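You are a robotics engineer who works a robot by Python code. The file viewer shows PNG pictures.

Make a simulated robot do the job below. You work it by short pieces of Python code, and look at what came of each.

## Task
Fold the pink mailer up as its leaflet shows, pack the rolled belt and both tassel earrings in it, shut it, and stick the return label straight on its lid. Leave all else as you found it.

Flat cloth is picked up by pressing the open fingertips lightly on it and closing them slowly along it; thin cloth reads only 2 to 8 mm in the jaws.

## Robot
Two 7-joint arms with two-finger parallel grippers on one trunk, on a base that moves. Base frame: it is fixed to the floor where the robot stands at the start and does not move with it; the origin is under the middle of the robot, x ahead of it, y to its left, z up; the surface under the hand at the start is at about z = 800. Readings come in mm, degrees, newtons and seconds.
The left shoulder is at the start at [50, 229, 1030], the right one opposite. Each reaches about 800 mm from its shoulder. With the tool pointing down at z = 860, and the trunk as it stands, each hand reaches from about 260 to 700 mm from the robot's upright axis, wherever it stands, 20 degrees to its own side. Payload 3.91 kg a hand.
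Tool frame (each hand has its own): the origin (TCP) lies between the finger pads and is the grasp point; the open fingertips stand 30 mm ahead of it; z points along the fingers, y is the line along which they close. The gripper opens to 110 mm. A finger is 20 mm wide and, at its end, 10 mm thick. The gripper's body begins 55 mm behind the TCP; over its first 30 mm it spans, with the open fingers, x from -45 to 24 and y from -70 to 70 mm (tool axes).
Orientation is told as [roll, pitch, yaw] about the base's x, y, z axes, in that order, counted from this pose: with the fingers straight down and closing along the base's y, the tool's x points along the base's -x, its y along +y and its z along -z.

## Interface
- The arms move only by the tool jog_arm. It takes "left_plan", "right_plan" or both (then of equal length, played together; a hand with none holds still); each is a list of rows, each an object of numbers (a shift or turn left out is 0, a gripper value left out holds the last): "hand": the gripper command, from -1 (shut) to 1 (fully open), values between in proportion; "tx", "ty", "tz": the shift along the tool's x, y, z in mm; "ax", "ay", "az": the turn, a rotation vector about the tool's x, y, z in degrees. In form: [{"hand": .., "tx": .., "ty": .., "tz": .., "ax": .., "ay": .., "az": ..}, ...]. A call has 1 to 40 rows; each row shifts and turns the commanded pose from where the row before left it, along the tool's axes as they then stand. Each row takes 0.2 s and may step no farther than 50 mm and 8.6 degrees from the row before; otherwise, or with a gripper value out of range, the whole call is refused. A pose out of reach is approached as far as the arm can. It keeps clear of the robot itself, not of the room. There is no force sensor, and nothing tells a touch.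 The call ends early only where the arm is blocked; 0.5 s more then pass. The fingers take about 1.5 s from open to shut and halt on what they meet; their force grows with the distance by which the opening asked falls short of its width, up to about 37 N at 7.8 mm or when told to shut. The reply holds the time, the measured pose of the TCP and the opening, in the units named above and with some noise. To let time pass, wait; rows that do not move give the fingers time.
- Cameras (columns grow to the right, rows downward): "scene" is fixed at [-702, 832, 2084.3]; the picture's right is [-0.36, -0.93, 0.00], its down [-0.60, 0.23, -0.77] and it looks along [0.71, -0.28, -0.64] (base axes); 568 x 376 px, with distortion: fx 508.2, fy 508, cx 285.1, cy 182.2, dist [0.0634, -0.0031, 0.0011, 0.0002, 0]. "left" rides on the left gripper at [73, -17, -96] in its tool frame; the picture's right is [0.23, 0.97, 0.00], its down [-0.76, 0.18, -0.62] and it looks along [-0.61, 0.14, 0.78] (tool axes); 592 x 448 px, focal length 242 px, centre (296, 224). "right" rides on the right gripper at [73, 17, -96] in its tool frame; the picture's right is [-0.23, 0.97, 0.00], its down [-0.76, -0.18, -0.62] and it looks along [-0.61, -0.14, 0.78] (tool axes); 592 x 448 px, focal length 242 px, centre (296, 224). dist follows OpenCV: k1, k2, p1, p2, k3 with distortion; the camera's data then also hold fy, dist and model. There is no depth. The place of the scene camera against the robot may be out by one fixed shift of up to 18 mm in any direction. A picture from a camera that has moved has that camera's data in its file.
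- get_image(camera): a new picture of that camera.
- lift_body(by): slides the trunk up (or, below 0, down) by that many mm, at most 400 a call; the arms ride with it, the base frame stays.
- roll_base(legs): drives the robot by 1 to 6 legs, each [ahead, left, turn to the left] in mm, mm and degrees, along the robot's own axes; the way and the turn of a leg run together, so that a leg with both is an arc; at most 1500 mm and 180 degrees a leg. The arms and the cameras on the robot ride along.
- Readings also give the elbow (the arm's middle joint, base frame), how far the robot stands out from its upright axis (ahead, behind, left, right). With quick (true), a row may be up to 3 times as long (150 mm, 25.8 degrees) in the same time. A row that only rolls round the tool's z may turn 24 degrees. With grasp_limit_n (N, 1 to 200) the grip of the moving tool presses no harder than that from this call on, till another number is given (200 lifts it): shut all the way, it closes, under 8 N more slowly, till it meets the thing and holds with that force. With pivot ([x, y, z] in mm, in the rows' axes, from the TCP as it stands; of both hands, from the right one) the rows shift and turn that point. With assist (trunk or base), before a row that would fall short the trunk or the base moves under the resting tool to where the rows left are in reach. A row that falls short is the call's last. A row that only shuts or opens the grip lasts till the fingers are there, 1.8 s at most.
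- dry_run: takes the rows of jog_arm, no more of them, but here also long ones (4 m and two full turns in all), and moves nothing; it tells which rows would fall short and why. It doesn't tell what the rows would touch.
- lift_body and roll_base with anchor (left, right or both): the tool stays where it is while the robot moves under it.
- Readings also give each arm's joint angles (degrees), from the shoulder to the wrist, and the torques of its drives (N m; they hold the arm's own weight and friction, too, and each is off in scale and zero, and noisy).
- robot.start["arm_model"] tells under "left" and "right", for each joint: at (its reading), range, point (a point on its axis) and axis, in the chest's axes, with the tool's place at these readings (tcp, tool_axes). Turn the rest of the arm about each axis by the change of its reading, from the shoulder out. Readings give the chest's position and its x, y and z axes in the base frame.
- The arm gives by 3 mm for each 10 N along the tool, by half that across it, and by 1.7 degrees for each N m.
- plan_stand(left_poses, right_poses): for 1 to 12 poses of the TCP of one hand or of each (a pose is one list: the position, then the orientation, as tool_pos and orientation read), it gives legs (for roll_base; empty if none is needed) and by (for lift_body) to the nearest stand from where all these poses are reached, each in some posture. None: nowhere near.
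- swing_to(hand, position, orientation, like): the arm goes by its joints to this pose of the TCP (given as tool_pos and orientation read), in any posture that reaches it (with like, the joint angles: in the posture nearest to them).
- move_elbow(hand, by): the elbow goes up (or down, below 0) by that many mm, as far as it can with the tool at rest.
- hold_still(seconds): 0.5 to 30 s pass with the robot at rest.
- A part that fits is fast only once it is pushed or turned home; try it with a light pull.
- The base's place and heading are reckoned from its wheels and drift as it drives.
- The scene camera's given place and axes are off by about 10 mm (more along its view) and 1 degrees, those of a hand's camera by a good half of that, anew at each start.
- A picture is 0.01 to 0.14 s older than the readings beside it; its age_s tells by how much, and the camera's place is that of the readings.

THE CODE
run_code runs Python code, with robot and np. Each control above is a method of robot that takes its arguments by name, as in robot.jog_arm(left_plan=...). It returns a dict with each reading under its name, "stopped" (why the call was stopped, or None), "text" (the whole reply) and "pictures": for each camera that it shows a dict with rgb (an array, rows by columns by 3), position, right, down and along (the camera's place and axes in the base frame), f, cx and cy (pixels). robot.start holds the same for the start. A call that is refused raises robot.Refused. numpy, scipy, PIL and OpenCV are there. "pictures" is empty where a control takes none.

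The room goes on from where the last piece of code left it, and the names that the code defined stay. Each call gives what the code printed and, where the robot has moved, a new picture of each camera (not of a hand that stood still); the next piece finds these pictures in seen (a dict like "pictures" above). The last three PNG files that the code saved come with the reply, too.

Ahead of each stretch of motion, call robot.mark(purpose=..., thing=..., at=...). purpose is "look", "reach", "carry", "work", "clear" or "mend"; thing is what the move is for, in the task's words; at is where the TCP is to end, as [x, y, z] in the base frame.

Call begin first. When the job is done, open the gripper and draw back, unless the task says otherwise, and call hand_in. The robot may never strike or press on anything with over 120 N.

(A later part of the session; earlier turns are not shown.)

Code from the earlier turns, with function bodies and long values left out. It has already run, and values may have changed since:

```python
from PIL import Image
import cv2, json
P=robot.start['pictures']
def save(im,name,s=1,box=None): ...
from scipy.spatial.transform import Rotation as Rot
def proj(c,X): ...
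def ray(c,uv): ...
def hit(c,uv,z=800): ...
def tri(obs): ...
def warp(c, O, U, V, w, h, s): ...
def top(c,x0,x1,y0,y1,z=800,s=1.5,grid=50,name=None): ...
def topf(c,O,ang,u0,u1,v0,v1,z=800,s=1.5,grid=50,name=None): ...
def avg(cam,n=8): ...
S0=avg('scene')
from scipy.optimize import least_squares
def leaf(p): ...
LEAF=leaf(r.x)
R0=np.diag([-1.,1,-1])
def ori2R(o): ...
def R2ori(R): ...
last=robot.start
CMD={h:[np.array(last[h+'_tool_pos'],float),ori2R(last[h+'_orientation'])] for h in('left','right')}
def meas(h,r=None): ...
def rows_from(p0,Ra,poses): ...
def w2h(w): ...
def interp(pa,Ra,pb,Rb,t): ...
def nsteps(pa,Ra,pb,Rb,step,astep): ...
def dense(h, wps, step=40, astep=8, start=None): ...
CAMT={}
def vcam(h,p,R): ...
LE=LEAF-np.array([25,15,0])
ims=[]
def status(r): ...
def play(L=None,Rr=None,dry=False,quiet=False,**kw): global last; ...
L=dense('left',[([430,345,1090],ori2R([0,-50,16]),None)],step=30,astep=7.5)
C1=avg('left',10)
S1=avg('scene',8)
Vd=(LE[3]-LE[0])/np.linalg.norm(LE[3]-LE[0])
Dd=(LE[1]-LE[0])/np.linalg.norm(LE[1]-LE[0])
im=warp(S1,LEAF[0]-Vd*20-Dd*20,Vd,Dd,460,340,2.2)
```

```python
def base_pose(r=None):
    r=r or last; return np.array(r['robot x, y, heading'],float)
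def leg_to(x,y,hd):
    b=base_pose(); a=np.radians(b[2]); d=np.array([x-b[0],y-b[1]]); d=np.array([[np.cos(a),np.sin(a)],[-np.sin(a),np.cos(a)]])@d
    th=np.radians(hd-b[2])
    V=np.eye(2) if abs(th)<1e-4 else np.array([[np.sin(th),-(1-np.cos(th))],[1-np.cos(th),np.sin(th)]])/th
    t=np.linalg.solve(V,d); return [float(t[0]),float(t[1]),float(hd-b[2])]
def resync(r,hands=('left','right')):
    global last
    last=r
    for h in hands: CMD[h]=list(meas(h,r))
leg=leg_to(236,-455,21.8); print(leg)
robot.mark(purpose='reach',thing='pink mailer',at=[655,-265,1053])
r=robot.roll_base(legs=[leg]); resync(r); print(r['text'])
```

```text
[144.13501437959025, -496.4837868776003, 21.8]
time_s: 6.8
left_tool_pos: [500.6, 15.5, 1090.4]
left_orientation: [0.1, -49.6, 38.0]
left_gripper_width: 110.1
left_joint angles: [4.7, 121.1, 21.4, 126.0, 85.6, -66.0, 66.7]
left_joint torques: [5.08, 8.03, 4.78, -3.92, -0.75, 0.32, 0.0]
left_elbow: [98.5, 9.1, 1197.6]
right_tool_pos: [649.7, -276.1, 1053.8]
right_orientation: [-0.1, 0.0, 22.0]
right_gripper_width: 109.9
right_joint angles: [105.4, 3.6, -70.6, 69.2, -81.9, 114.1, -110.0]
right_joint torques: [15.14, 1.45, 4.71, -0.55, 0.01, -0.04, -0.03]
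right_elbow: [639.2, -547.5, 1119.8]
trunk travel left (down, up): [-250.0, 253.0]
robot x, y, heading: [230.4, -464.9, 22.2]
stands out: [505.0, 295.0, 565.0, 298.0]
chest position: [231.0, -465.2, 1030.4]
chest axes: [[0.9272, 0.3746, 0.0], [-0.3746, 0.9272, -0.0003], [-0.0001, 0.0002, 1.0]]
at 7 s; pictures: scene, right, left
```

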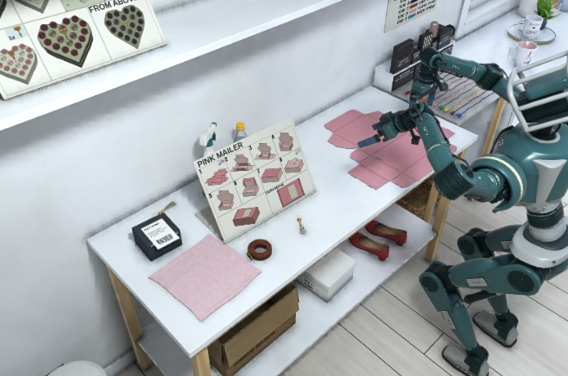

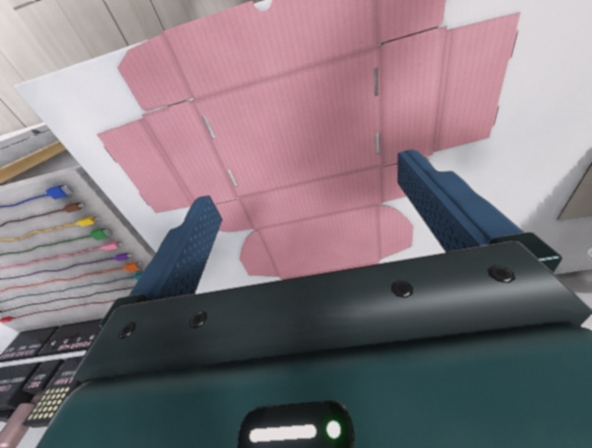

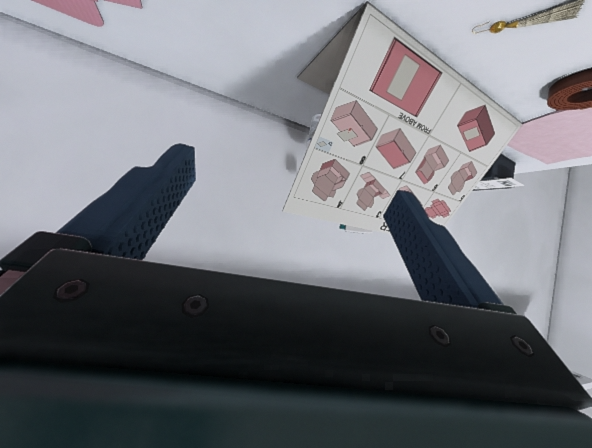

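```python
C2r=avg('right',12); C2l=avg('left',12); S2=avg('scene',10)
topf(C2r,(0,0),21.8,380,900,-830,-200,800,2.2,50,'a.png')
save(C2r['rgb'],'b.png',3.2,(80,0,540,290))
im=warp(C2l,LE[0]-Vd*40-Dd*20,Vd,Dd,500,340,2.8); Image.fromarray(im).save('c.png')
print({k:v for k,v in C2r.items() if k!='rgb'})
```

```text
{'position': array([ 576.8, -287.9, 1149.2]), 'right': array([-1.551e-01,  9.879e-01, -6.000e-04]), 'down': array([0.7721, 0.1216, 0.6238]), 'along': array([ 0.6163,  0.0963, -0.7815]), 'f': 242.2, 'cx': 296.0, 'cy': 224.0, 'age_s': 0.047}
at 7 s; pictures: a.png, b.png, c.png
```

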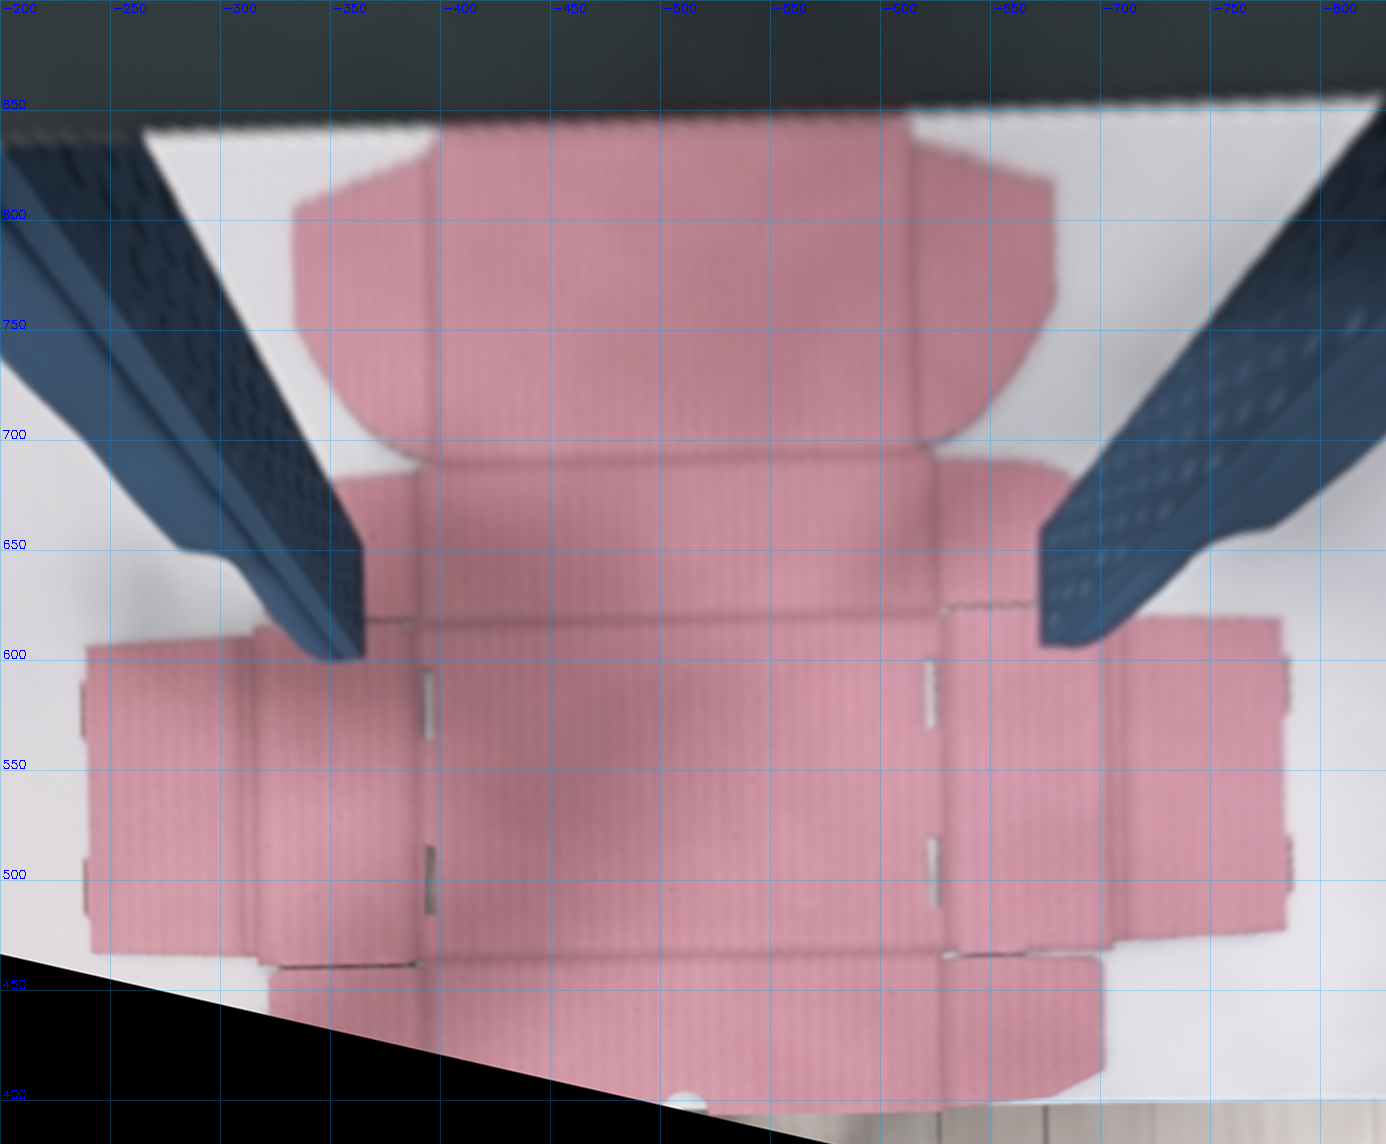

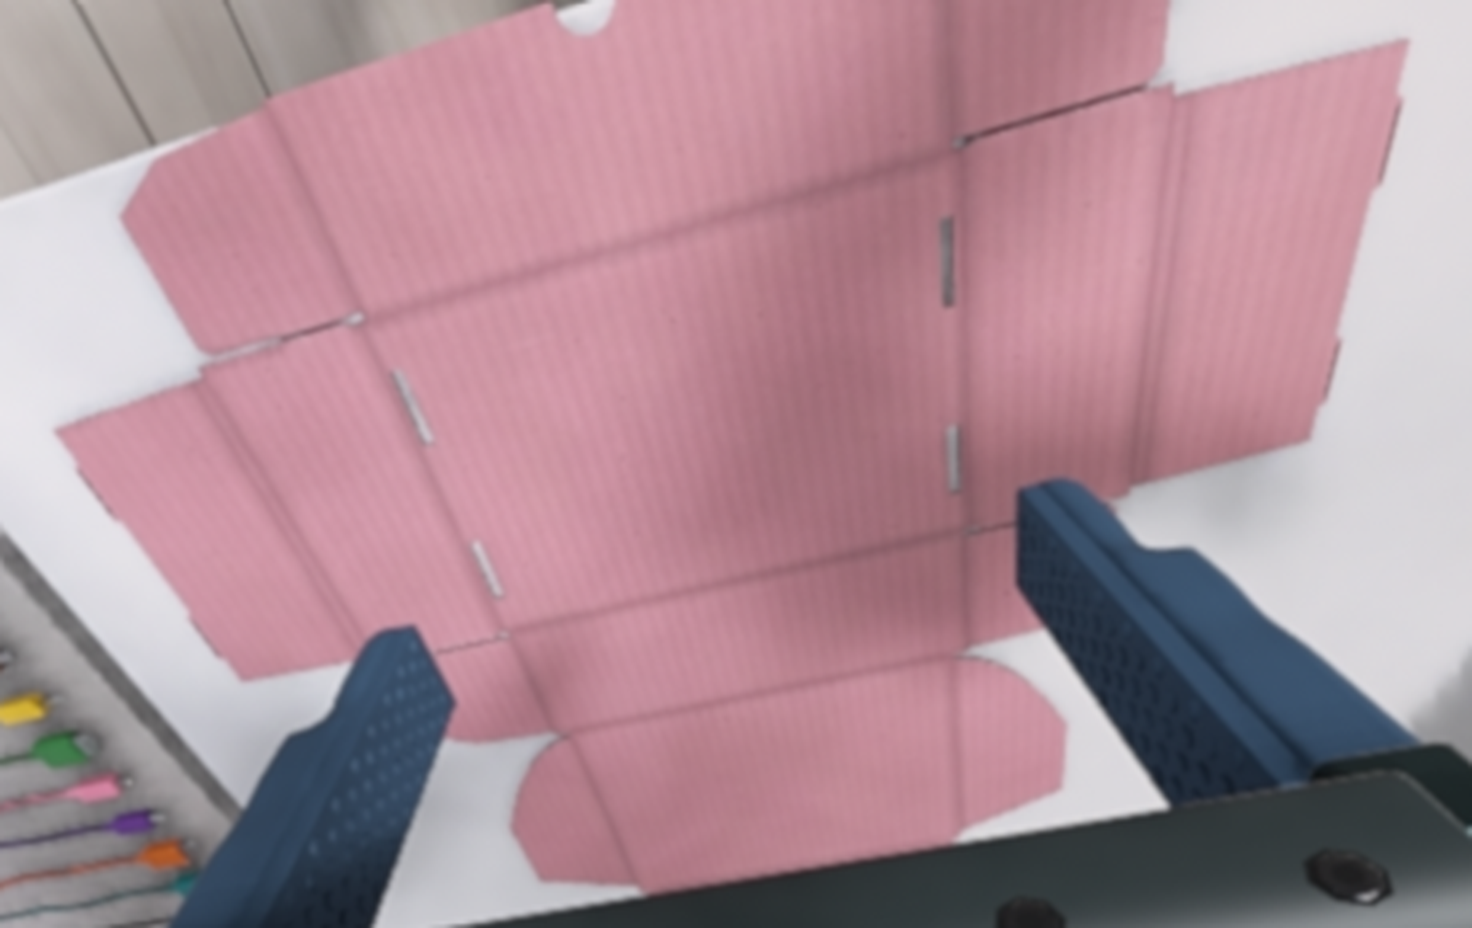

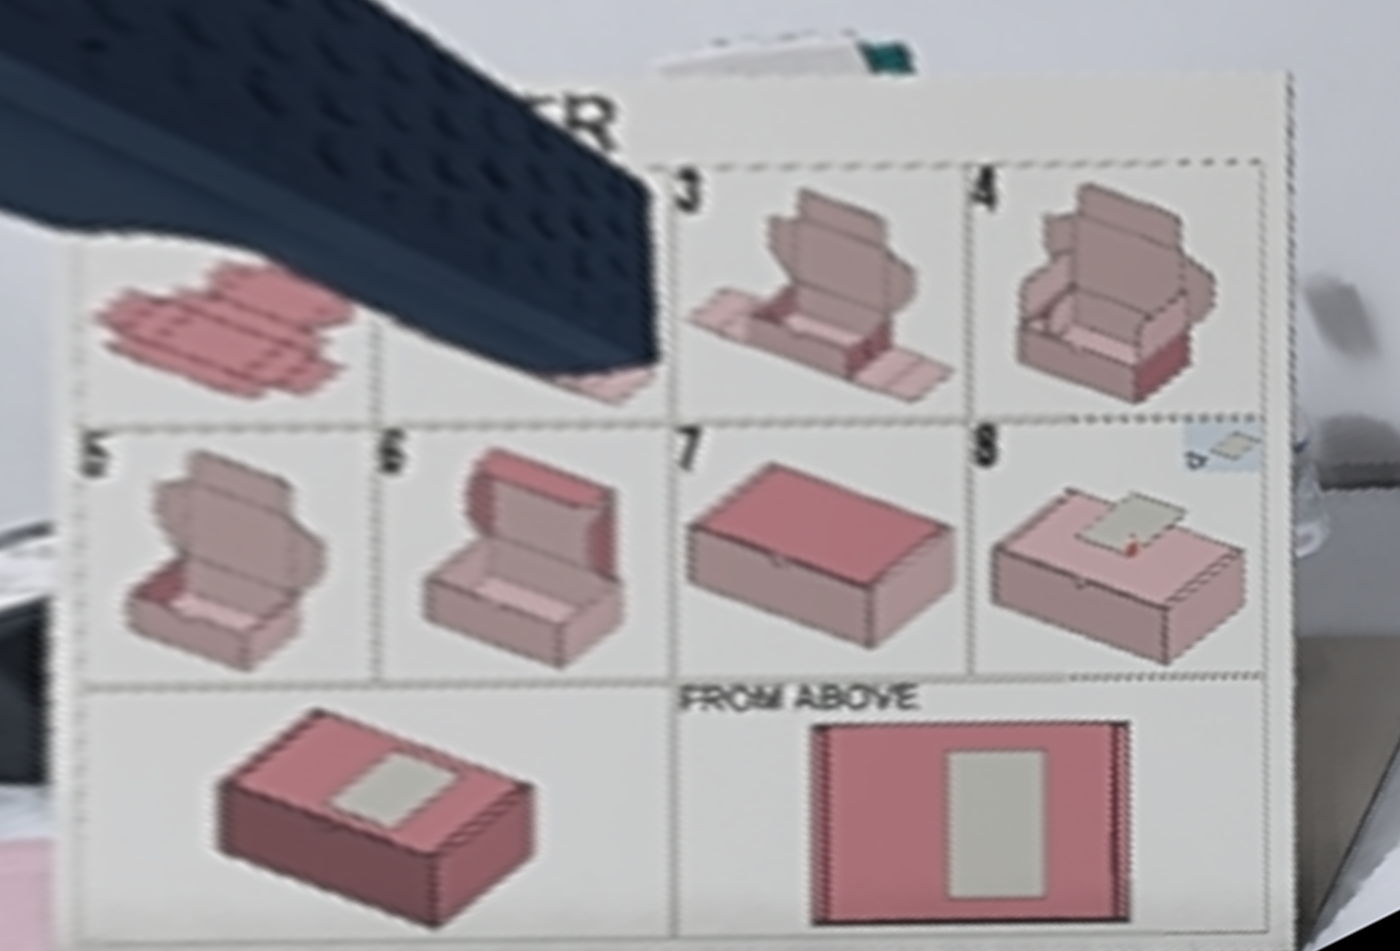

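```python
def crop(c,box,s,name=None,tick=10,pts=None,lines=None,gain=None):
    rgb=c['rgb'] if isinstance(c,dict) else c
    x0,y0,x1,y1=box
    M=np.array([[s,0,-x0*s],[0,s,-y0*s]],float)
    im=cv2.warpAffine(rgb,M,(int((x1-x0)*s),int((y1-y0)*s)),flags=cv2.INTER_CUBIC).copy()
    if gain:
        f=im.astype(float); m=cv2.GaussianBlur(f,(0,0),6*s); im=np.clip(m+(f-m)*gain,0,255).astype(np.uint8)
    if tick:
        for x in range(int(np.ceil(x0/tick)*tick),x1,tick):
            cv2.line(im,(int((x-x0)*s),0),(int((x-x0)*s),6),(255,255,0),1)
            if (x//tick)%2==0: cv2.putText(im,str(x),(int((x-x0)*s)-10,18),0,0.4,(255,255,0),1)
        for y in range(int(np.ceil(y0/tick)*tick),y1,tick):
            cv2.line(im,(0,int((y-y0)*s)),(6,int((y-y0)*s)),(255,255,0),1)
            if (y//tick)%2==0: cv2.putText(im,str(y),(8,int((y-y0)*s)+4),0,0.4,(255,255,0),1)
    T=lambda p:(int(round((p[0]-x0)*s)),int(round((p[1]-y0)*s)))
    if lines is not None:
        for a,b in lines:
            if a[0]>-5000 and b[0]>-5000 and max(np.abs(a).max(),np.abs(b).max())<1e4: cv2.line(im,T(a),T(b),(0,255,0),1,cv2.LINE_AA)
    if pts is not None:
        for p in pts: cv2.circle(im,T(p),3,(255,0,0),1)
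    if name: Image.fromarray(im).save(name)
    return im
crop(C2r,(90,0,310,170),6,'a.png',gain=1.8)
crop(C2r,(310,0,530,170),6,'b.png',gain=1.8)
crop(P['right'],(70,150,330,320),5,'c.png',gain=1.8);
```

```text
at 7 s; pictures: a.png, b.png, c.png
```

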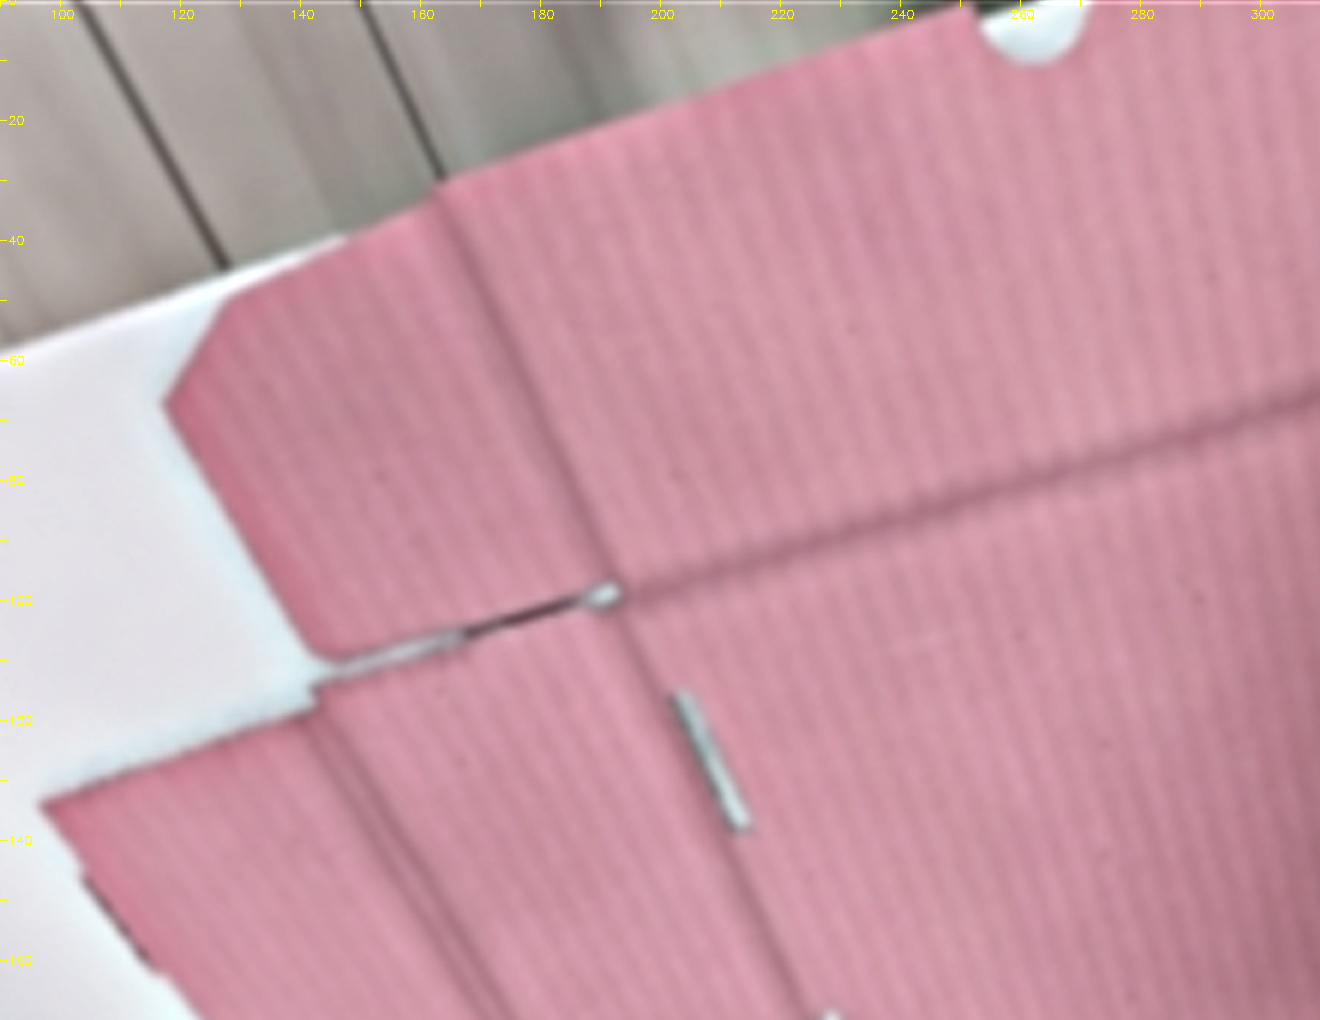

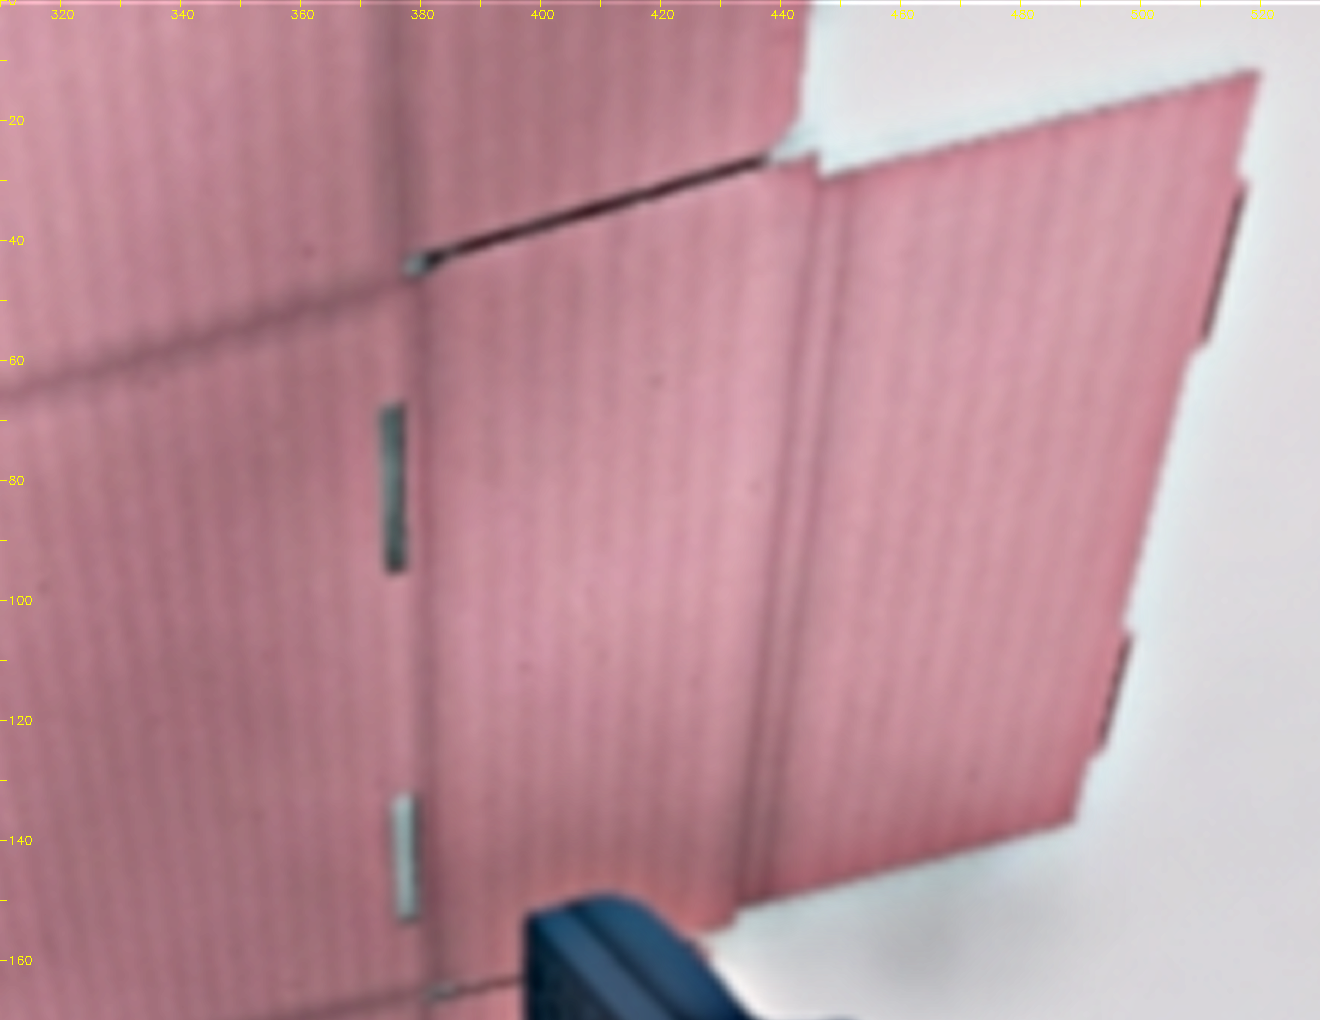

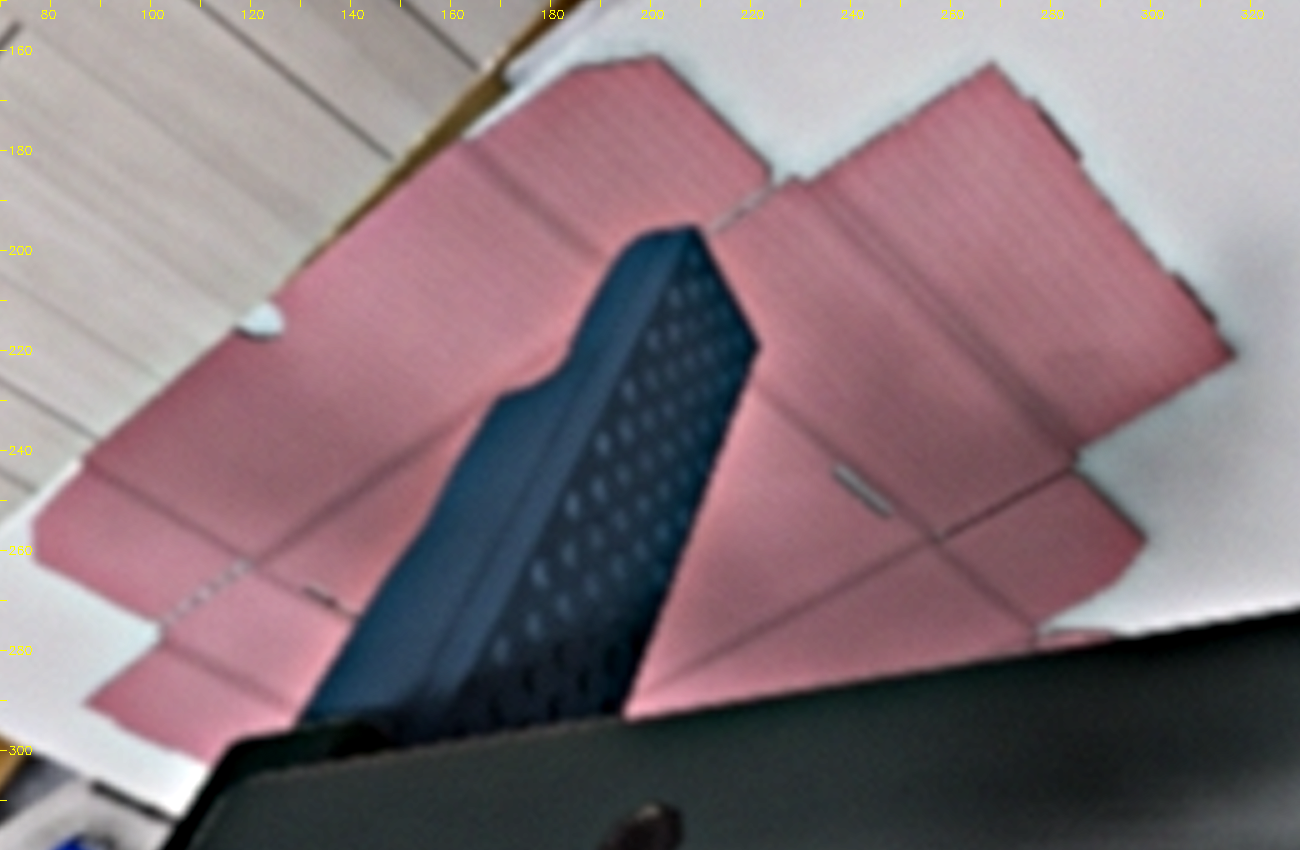

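```python
crop(C2r,(180,140,440,300),5,'a.png',gain=1.8)
crop(S0,(315,100,485,200),8,'b.png',gain=1.5)
a=crop(C2l,(140,130,220,210),8,gain=1.5); b=crop(C2l,(370,175,450,255),8,gain=1.5)
c=crop(C2r,(160,180,240,260),8,gain=1.5); d=crop(C2r,(385,135,465,215),8,gain=1.5)
im=np.vstack([np.hstack([a,b]),np.hstack([c,d])]); im=(255*(im/255.)**0.7).astype(np.uint8)
Image.fromarray(im).save('c.png')
```

```text
at 7 s; pictures: a.png, b.png, c.png
```

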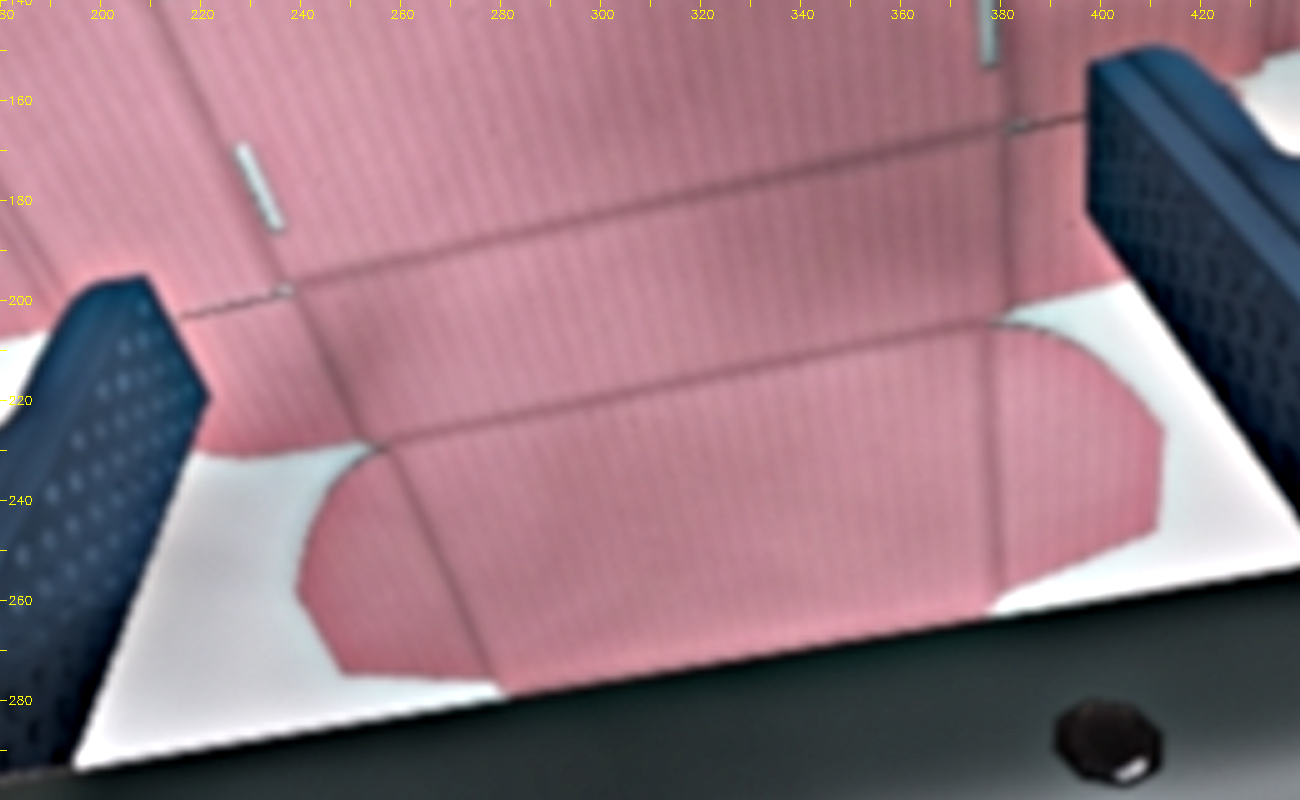

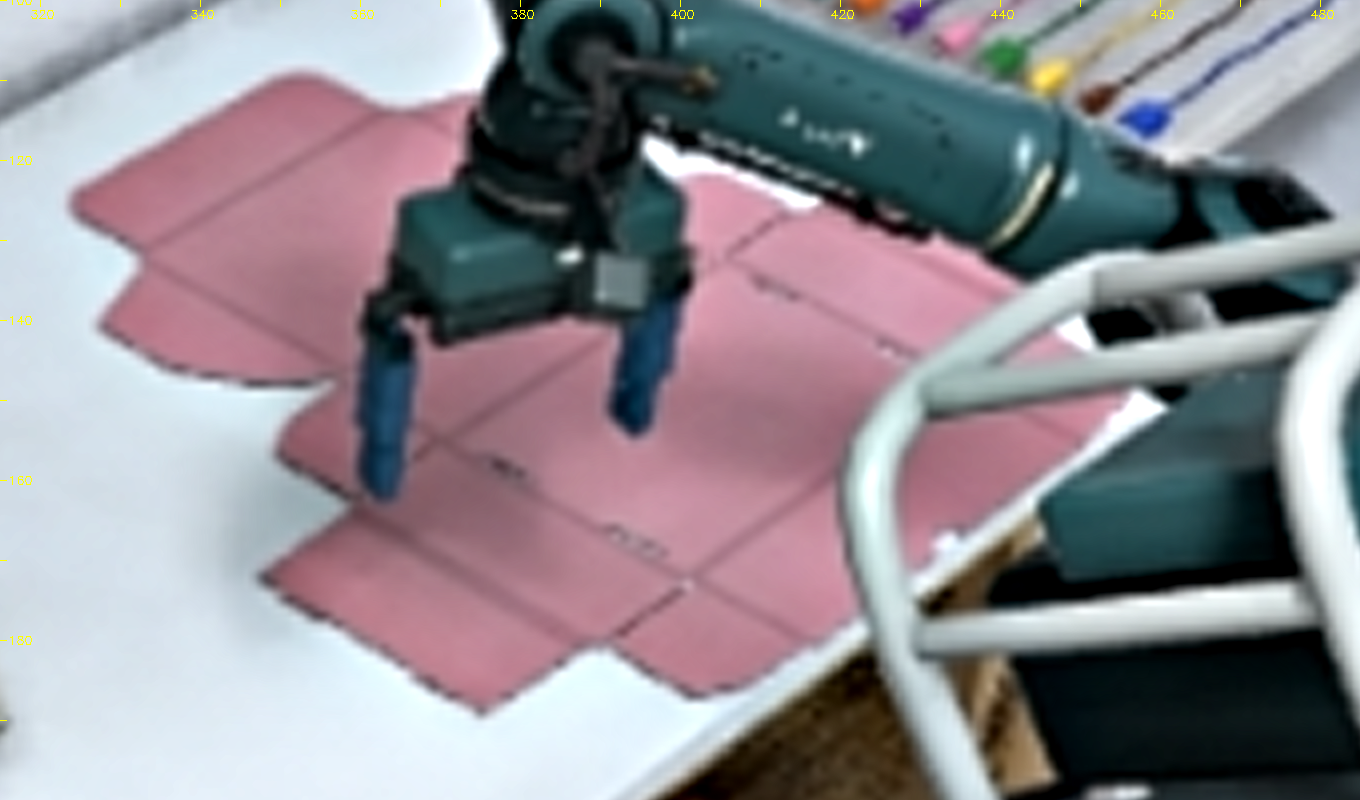

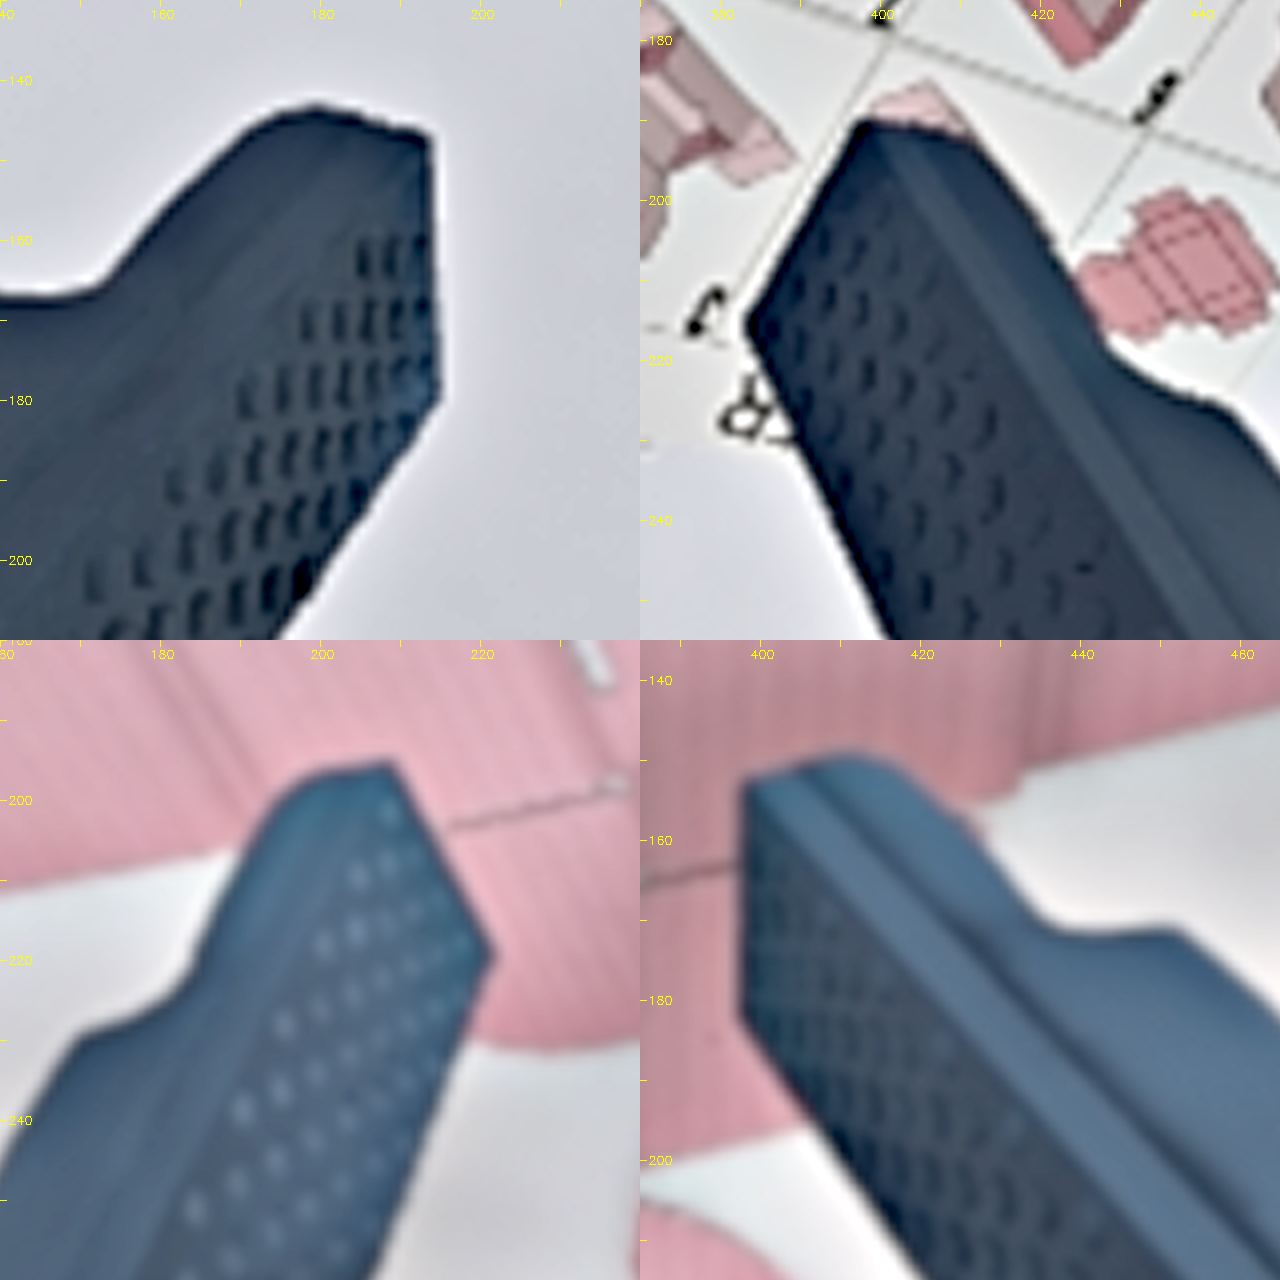

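```python
FT=np.array([(10,-55,30),(-10,-55,30),(10,55,30),(-10,55,30)],float)
FOBS={'right':np.array([(209.3,195),(221.8,219.3),(397.8,152.3),(397.5,182)]),'left':np.array([(193.8,146.8),(195,180),(397,190),(383,215.5)])}
def adj(c,d):
    # d: shift (cam axes) and rotation (cam axes, deg)
    B=np.stack([c['right'],c['down'],c['along']],1); B2=B@Rot.from_rotvec(np.radians(d[3:6])).as_matrix()
    o=dict(c); o['position']=c['position']+B@d[:3]; o['right'],o['down'],o['along']=B2.T; return o
for h in FOBS: print(h,(proj(vcam(h,[0,0,0],np.eye(3)),FT)-FOBS[h]).round(1))
A={'rfe1':(128,49.7),'rfe2':(117.2,67.3),'fwR':(162.8,30.8),'bFR':(193,100),'roF':(141.7,114.3),'riF':(96.5,133.8),'sRF1':(203.3,115.3),'sRF2':(213.8,138.3),'notch':(262.8,10.5),
'bFL':(380,46.7),'loF':(446.5,25.5),'liF':(520,11.7),'liB':(489.2,137),'sLF1':(375.3,67.3),'sLF2':(376,95.5),'sLB1':(377.5,132.2),'sLB2':(377.8,153.7),'bBL':(382.5,165.5),
'sRB1':(228,168.6),'sRB2':(235.4,186.6),'bBR':(238.4,198),'dL1':(413,226.4),'dL2':(411.6,246)}
B={'lfe1':(184.4,163.6),'lfe2':(201.4,161),'loF':(229,185),'liF':(268.6,162.4),'liB':(317.4,220.8),'sLB1':(237.6,243.4),'sLB2':(247.6,252.6),'bBL':(257.6,258),'bFR':(120,263),'riF':(87,290.8),'rfe1':(76.6,254.6),'rfe2':(77.2,262),'fwR':(87,241),'fwL':(161.6,178.6),'sRF1':(131,267.6),'sRF2':(137,271)}
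Cc={'liF':(375.3,189.5),'liB':(347.3,172.3),'bFL':(401.5,172.3),'bBL':(370,155),'lfe2':(402.1,187.3),'lfe1':(407.8,186.3),'fwL':(416.3,180.6),'dL2':(327.3,140.8),'dL1':(336,146.3),'bBR':(406.3,132.8),'sLB2':(375.6,157.3),'sLB1':(381.3,159.8),'sLF2':(390.6,165.9),'sLF1':(398.1,169.4)}
names=[k for k in set(A)|set(B)|set(Cc) if (k in A)+(k in B)+(k in Cc)>=2]; names.sort()
def drift(c,d):
    Rz=Rot.from_euler('z',d[2],degrees=True).as_matrix(); o=dict(c); piv=np.array([0,0,0.])
    o['position']=Rz@(c['position']-piv)+piv+np.array([d[0],d[1],0])
    for k in('right','down','along'): o[k]=Rz@c[k]
    return o
def cams(p): return adj(C2r,p[:6]),drift(adj(P['right'],p[:6]),p[12:15]),adj(S0,p[6:12])
def res(p):
    cs=cams(p); X=p[16:].reshape(-1,3); r=[]
    for c,O in zip(cs,(A,B,Cc)):
        for k,x in zip(names,X):
            if k in O: r+=list((proj(c,x)-O[k])/0.6)
    for k,x in zip(names,X):
        if k[0] in 'bs': r.append((x[2]-p[15])/0.3)
    r+=list(((proj(adj(vcam('right',[0,0,0],np.eye(3)),p[:6]),FT)-FOBS['right'])/0.7).ravel())
    r+=list(p[:3]/4)+list(p[3:6]/0.6)+list(p[6:9]/15)+list(p[9:12]/1)+list(p[12:14]/6)+[p[14]/0.5,(p[15]-802)/5]
    return np.array(r)
X0=np.array([hit(C2r,A[k],802) if k in A else hit(P['right'],B[k],802) for k in names])
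s=least_squares(res,np.r_[np.zeros(15),802,X0.ravel()]); p=s.x
print(p[:16].round(2),np.abs(s.fun).max())
a=np.radians(21.8); TU=np.array([[np.cos(a),np.sin(a),0],[-np.sin(a),np.cos(a),0],[0,0,1]])
for k,x in zip(names,p[16:].reshape(-1,3)): print(k,(TU@x).round(1))
CAL={'right':p[:6].copy(),'scene':p[6:12].copy()}
s=least_squares(lambda d:np.r_[((proj(adj(vcam('left',[0,0,0],np.eye(3)),d),FT)-FOBS['left'])/0.7).ravel(),d[:3]/4,d[3:]/0.6],np.zeros(6)); print(s.x.round(2),s.fun.round(1)); CAL['left']=s.x
```

```text
right [[-6.3 -0.3]
 [-4.8  0.8]
 [-8.2  3. ]
 [-8.3  4.8]]
left [[ 7.5  9.1]
 [ 6.7  7.3]
 [-9.1  5.3]
 [-9.   5.2]]
[-6.0700e+00 -6.3000e-01  1.4300e+00 -5.9000e-01  5.8000e-01  1.1800e+00
  1.2290e+01  6.5200e+00 -2.2000e+00 -2.7000e-01  4.2000e-01  1.0000e-02
 -7.1100e+00 -7.1600e+00  6.4000e-01  7.9996e+02] 8.069117072494503
bBL [ 625.3 -387.9  799.9]
bBR [ 625. -628.  800.]
bFL [ 469.7 -389.7  800. ]
bFR [ 470.1 -627.9  800. ]
dL1 [ 767.2 -332.7  798.2]
dL2 [ 818.4 -332.9  800.3]
fwL [ 397.2 -389.5  802.1]
fwR [ 398.3 -627.7  795. ]
lfe1 [ 401.8 -343.1  797.3]
lfe2 [ 413.4 -318.3  798.7]
liB [ 616.5 -235.   798.7]
liF [ 474.6 -236.6  797. ]
loF [ 468.1 -314.6  796.9]
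rfe1 [ 404.7 -674.   800.1]
rfe2 [ 416.6 -699.   798. ]
riF [ 478.2 -780.   798.9]
sLB1 [ 570.9 -394.   799.9]
sLB2 [ 602.8 -394.8  799.9]
sLF1 [ 489.2 -395.6  800. ]
sLF2 [ 521.4 -395.3  799.9]
sRF1 [ 490.8 -623.6  800. ]
sRF2 [ 517.7 -624.4  800. ]
[-0.34  0.85 11.27 -0.49 -0.28  0.18] [ 0.3 -1.2  0.5  1.4  0.7 -1.6 -1.7  1.7 -0.1  0.2  2.8 -0.8 -0.5  0.3]
at 7 s; pictures: none, as the robot has not moved
```

```python
def cal(c,h): return adj(c,CAL[h])
# box frame
BOX=dict(O=np.r_[(TU.T@np.array([547.5,-508.5,0]))[:2],800.],ang=21.85)
def Bm(): return Rot.from_euler('z',BOX['ang'],degrees=True).as_matrix()
def b2w(p): return np.asarray(p,float)@Bm().T+BOX['O']
def w2b(p): return (np.asarray(p,float)-BOX['O'])@Bm()
def topb(c,x0,x1,y0,y1,z=0,s=2,grid=20,name=None): return topf(c,BOX['O'],BOX['ang'],x0,x1,y0,y1,800+z,s,grid,name)
c=cal(C2r,'right')
topb(c,-160,110,-290,0,0,4.5,20,'a.png'); topb(c,-160,110,0,290,0,4.5,20,'b.png'); topb(c,60,330,-200,200,0,3.3,20,'c.png');
```

```text
at 7 s; pictures: a.png, b.png, c.png
```

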